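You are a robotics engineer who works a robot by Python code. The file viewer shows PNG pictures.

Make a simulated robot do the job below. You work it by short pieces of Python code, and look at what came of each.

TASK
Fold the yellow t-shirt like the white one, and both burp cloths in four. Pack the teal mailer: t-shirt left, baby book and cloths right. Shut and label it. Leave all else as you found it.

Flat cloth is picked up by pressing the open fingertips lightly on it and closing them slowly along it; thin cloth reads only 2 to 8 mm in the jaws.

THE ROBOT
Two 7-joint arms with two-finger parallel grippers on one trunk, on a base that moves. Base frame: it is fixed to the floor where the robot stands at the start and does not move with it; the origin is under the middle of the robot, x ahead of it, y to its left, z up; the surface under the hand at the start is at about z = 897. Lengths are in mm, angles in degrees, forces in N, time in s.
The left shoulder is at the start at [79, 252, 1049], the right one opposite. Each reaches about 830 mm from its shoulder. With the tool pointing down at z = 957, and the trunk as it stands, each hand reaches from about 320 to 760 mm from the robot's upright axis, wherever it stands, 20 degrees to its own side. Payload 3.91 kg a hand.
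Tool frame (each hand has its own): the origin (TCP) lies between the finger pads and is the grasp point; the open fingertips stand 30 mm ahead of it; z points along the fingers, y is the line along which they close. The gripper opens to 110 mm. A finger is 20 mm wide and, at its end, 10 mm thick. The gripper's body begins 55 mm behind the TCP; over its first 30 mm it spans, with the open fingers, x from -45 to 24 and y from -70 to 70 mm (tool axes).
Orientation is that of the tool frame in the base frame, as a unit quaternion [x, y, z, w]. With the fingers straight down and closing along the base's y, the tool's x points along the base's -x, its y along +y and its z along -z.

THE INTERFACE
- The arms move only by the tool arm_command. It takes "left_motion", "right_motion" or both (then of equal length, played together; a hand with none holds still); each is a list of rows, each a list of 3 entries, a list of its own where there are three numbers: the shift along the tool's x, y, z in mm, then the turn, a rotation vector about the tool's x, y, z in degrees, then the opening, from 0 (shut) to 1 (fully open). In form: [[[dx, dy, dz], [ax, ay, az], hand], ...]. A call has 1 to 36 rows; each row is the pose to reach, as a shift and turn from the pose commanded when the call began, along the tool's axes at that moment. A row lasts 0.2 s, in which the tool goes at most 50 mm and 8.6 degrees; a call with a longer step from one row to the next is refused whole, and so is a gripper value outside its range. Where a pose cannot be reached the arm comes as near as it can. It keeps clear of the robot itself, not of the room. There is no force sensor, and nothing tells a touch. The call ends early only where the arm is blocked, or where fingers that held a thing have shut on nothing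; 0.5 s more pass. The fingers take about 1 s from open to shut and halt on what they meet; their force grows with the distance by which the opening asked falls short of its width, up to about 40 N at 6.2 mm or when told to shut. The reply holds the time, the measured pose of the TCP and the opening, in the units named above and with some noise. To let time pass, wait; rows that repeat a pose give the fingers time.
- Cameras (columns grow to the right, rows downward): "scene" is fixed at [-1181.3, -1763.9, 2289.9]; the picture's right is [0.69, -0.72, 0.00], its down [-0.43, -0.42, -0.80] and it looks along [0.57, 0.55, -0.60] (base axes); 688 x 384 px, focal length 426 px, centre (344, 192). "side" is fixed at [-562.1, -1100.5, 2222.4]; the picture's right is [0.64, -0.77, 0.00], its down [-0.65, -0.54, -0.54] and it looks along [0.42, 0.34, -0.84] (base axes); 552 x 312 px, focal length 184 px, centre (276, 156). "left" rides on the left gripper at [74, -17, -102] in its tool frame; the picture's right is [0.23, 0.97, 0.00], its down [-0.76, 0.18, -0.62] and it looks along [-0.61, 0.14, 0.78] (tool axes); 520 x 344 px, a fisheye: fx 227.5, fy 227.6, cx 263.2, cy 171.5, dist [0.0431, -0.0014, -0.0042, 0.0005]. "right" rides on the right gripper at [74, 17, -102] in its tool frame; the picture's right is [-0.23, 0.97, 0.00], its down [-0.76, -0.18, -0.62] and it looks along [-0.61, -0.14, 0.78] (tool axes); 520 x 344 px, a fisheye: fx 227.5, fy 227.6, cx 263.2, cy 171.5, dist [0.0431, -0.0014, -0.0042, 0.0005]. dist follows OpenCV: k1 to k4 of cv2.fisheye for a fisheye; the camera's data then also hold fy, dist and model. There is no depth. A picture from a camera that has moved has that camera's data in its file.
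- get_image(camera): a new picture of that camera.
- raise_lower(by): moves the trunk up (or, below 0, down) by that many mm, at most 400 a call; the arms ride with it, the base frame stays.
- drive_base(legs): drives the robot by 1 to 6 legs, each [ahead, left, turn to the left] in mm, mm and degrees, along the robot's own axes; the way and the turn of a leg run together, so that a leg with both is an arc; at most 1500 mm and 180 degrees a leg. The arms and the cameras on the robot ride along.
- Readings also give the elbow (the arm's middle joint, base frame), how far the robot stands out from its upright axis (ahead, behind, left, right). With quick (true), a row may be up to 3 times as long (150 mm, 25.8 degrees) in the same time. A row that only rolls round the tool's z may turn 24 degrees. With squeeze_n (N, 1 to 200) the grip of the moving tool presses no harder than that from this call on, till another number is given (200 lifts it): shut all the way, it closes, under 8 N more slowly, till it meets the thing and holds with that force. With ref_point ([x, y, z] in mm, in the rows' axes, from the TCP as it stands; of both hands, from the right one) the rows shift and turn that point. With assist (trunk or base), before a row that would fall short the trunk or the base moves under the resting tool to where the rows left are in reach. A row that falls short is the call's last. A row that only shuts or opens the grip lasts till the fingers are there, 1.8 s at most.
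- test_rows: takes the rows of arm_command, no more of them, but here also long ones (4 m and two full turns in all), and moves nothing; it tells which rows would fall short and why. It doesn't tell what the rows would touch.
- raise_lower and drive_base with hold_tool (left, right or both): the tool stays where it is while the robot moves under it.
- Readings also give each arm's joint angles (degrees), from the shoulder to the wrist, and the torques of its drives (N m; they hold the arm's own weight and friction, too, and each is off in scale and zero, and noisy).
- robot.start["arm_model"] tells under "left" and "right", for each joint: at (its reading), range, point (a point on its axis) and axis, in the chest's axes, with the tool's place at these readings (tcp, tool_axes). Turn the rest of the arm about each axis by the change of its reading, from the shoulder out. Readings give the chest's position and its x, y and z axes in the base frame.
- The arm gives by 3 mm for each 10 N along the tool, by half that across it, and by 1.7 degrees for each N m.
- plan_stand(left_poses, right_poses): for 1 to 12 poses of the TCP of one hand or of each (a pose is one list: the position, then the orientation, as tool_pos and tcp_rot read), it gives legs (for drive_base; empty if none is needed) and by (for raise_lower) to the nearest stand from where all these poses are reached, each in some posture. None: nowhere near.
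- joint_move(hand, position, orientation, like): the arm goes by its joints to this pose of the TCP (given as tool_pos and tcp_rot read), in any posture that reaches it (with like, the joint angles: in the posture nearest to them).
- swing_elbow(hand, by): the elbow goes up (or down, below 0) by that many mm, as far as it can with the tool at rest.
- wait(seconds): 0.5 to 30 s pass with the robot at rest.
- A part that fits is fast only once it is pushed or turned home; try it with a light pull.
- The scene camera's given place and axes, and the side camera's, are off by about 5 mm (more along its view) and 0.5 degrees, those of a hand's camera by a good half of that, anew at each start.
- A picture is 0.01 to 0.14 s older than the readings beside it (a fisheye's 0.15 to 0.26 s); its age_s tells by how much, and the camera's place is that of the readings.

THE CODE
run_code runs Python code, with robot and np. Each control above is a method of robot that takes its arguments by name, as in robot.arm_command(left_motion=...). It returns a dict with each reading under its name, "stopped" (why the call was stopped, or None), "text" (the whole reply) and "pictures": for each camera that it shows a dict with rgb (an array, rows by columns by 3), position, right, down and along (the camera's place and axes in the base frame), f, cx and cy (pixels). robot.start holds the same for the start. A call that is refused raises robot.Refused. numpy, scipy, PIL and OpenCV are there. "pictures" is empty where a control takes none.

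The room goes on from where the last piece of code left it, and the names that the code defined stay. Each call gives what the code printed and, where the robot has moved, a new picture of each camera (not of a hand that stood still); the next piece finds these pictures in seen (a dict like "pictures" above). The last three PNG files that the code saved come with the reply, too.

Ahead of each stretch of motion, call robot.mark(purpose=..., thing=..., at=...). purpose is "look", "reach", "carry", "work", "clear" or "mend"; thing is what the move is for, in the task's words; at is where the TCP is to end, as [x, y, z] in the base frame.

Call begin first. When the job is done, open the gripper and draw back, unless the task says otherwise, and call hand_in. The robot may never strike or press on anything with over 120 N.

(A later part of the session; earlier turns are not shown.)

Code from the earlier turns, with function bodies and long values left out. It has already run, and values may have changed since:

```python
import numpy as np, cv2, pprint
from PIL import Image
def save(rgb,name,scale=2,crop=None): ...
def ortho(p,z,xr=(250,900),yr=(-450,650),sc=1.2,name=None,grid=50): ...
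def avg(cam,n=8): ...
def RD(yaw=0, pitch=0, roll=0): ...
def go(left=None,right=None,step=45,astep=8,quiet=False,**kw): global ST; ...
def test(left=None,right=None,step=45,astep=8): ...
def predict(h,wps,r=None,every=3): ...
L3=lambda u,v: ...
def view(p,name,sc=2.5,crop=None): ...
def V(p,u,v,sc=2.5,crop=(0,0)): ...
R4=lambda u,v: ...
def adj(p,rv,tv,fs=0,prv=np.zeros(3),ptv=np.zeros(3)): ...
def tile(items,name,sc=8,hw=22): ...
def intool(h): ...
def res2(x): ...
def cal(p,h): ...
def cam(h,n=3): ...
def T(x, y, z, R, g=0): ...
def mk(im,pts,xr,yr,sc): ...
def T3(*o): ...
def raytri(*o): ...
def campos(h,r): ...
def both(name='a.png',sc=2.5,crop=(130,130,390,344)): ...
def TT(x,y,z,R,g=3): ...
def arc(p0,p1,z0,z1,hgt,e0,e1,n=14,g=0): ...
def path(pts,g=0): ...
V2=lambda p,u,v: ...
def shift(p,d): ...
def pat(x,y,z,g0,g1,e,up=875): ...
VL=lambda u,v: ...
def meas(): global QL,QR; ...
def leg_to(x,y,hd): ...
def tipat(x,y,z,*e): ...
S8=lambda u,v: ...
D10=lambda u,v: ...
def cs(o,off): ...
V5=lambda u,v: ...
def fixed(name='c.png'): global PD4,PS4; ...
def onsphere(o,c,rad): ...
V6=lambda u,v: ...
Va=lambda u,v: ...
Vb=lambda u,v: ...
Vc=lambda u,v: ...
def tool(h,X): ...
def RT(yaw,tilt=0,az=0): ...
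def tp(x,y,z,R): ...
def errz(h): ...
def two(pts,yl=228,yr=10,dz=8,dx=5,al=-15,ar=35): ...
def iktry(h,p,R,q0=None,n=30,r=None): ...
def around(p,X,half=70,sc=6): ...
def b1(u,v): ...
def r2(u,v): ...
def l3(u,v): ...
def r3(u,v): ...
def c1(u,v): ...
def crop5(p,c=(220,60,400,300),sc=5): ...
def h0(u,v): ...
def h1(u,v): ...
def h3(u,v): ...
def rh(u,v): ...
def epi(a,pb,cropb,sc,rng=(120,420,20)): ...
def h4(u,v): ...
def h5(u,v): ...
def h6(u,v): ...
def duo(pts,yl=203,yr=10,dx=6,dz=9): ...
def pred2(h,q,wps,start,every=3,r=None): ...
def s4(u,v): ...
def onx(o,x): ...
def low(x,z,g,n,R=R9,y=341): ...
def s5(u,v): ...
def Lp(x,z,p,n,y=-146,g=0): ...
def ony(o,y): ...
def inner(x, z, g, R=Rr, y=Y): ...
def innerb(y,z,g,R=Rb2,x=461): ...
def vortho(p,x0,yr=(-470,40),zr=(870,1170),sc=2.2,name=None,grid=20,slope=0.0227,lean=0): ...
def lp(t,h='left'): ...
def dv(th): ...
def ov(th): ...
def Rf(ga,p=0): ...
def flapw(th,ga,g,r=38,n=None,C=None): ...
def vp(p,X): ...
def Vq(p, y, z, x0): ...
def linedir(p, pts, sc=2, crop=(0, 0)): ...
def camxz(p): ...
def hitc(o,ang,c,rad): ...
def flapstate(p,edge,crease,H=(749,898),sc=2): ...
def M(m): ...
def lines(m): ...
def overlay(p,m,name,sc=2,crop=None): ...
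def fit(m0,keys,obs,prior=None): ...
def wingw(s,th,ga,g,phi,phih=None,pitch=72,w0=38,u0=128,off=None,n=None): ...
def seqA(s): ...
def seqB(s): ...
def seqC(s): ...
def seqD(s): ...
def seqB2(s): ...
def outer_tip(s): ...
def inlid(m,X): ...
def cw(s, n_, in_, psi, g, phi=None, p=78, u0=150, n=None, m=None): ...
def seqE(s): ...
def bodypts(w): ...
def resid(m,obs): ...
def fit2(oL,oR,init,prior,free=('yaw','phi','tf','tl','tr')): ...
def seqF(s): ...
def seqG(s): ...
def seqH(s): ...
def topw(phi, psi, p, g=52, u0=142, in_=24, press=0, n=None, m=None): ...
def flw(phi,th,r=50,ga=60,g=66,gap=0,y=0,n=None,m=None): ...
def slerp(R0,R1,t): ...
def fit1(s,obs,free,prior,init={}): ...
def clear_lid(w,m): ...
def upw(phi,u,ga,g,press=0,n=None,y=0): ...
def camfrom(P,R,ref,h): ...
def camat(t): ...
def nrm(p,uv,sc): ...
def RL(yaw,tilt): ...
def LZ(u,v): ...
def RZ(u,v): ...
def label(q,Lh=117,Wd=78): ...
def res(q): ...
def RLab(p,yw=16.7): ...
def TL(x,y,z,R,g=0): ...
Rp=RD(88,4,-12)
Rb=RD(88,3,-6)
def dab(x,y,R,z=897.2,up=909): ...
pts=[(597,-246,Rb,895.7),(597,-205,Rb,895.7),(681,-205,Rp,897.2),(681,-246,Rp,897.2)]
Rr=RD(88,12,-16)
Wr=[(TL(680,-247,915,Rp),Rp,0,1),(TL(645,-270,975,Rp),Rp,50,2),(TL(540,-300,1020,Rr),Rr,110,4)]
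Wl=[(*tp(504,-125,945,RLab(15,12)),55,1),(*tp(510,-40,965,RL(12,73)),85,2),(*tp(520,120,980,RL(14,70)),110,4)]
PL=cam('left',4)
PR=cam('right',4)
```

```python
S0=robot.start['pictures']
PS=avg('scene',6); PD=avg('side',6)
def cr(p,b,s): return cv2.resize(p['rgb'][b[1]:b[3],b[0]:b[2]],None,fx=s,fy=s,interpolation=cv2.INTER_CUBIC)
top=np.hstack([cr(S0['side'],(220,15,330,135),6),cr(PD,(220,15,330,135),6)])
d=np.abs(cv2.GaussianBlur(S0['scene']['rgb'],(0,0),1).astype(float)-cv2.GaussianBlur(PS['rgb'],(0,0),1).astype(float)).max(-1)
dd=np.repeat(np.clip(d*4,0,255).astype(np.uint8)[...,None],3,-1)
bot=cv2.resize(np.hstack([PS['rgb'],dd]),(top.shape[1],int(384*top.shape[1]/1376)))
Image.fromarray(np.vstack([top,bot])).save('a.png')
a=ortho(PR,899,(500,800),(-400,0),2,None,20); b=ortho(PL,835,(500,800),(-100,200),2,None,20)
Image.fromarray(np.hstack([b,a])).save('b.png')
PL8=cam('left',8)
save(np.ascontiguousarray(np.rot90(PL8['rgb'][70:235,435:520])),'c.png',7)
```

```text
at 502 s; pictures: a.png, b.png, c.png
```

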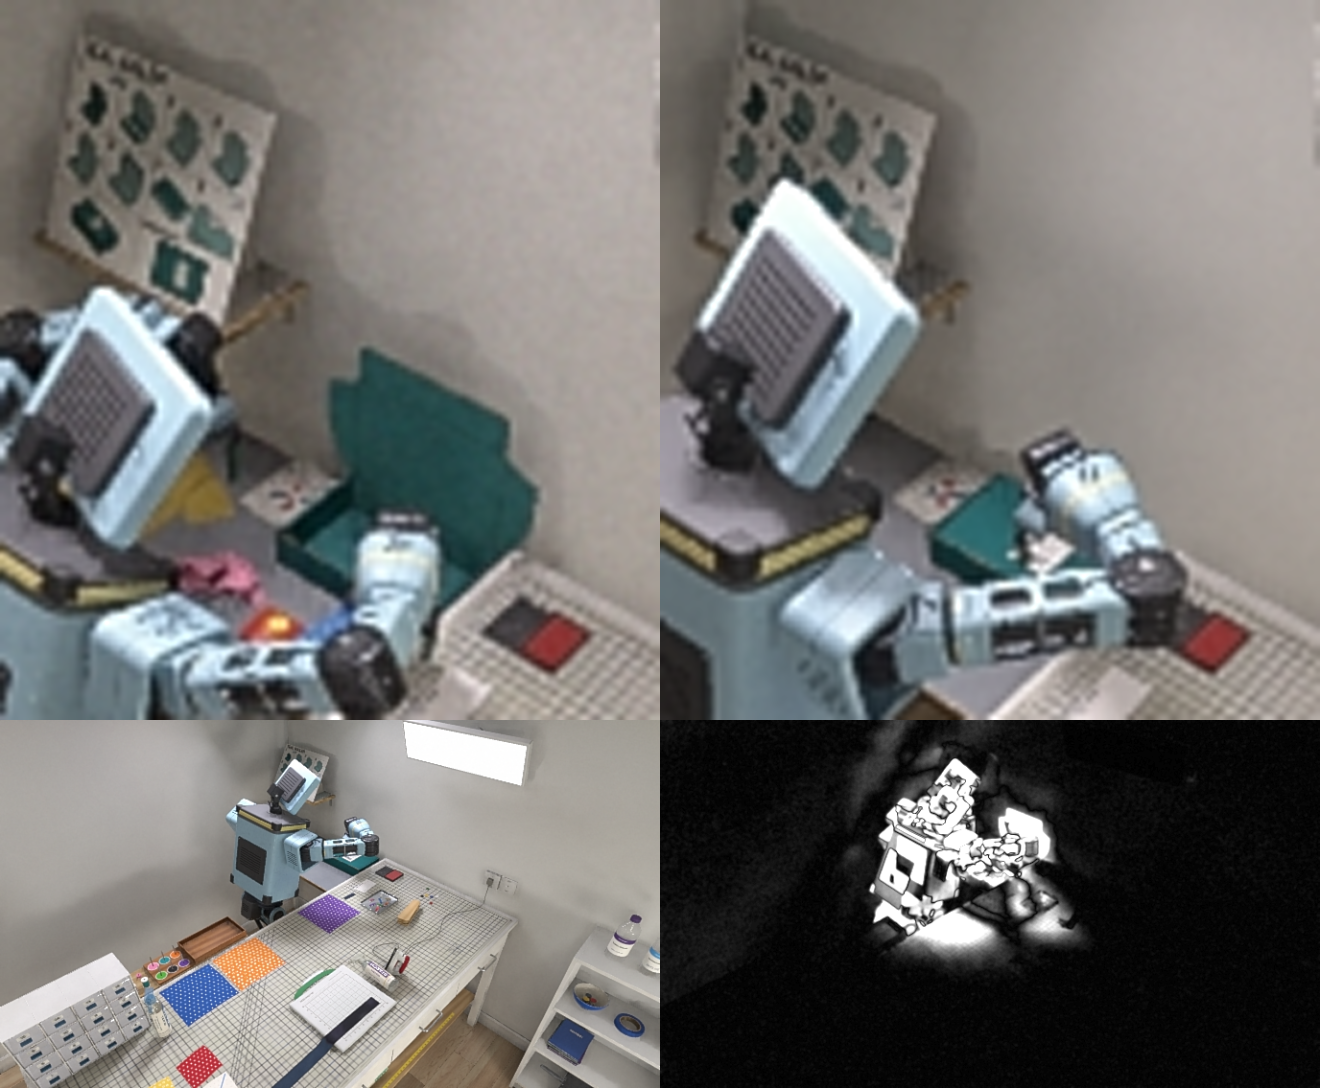

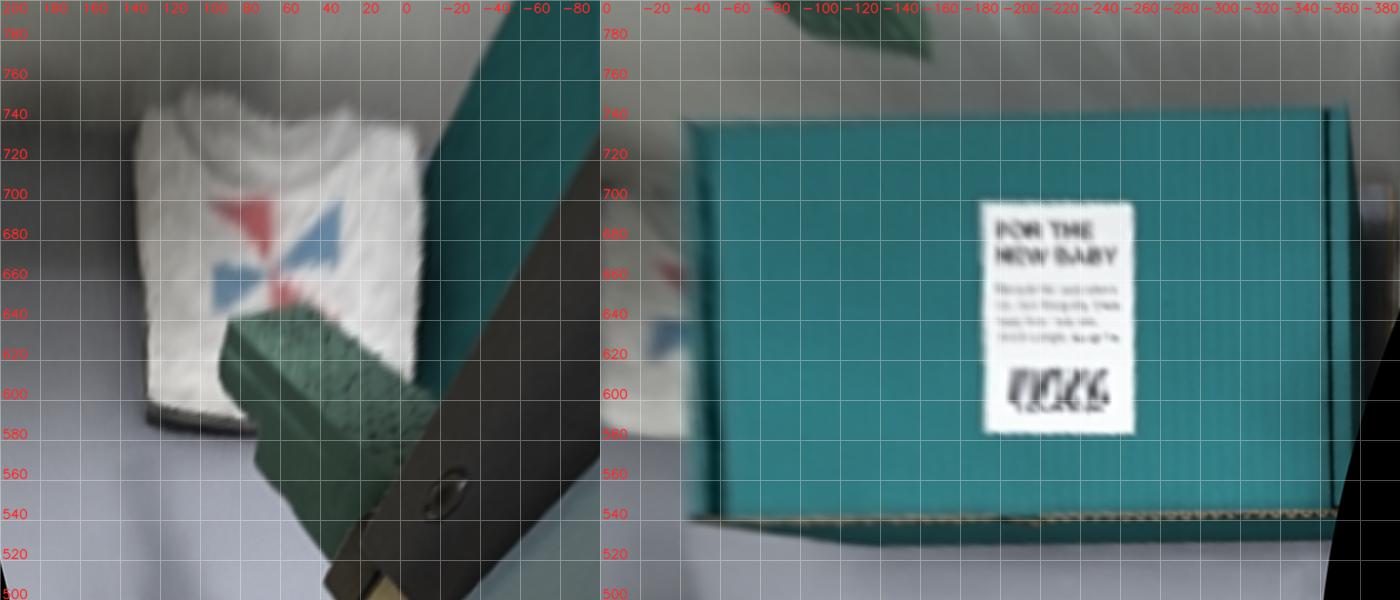

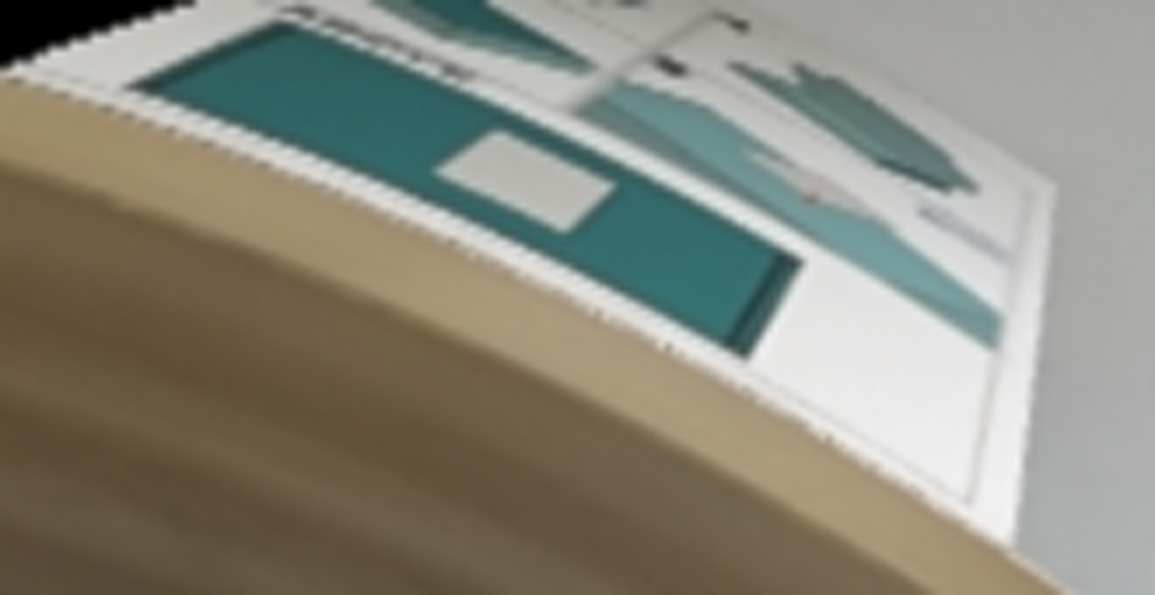

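Request:
hand_in()

```text
Handed in.
```

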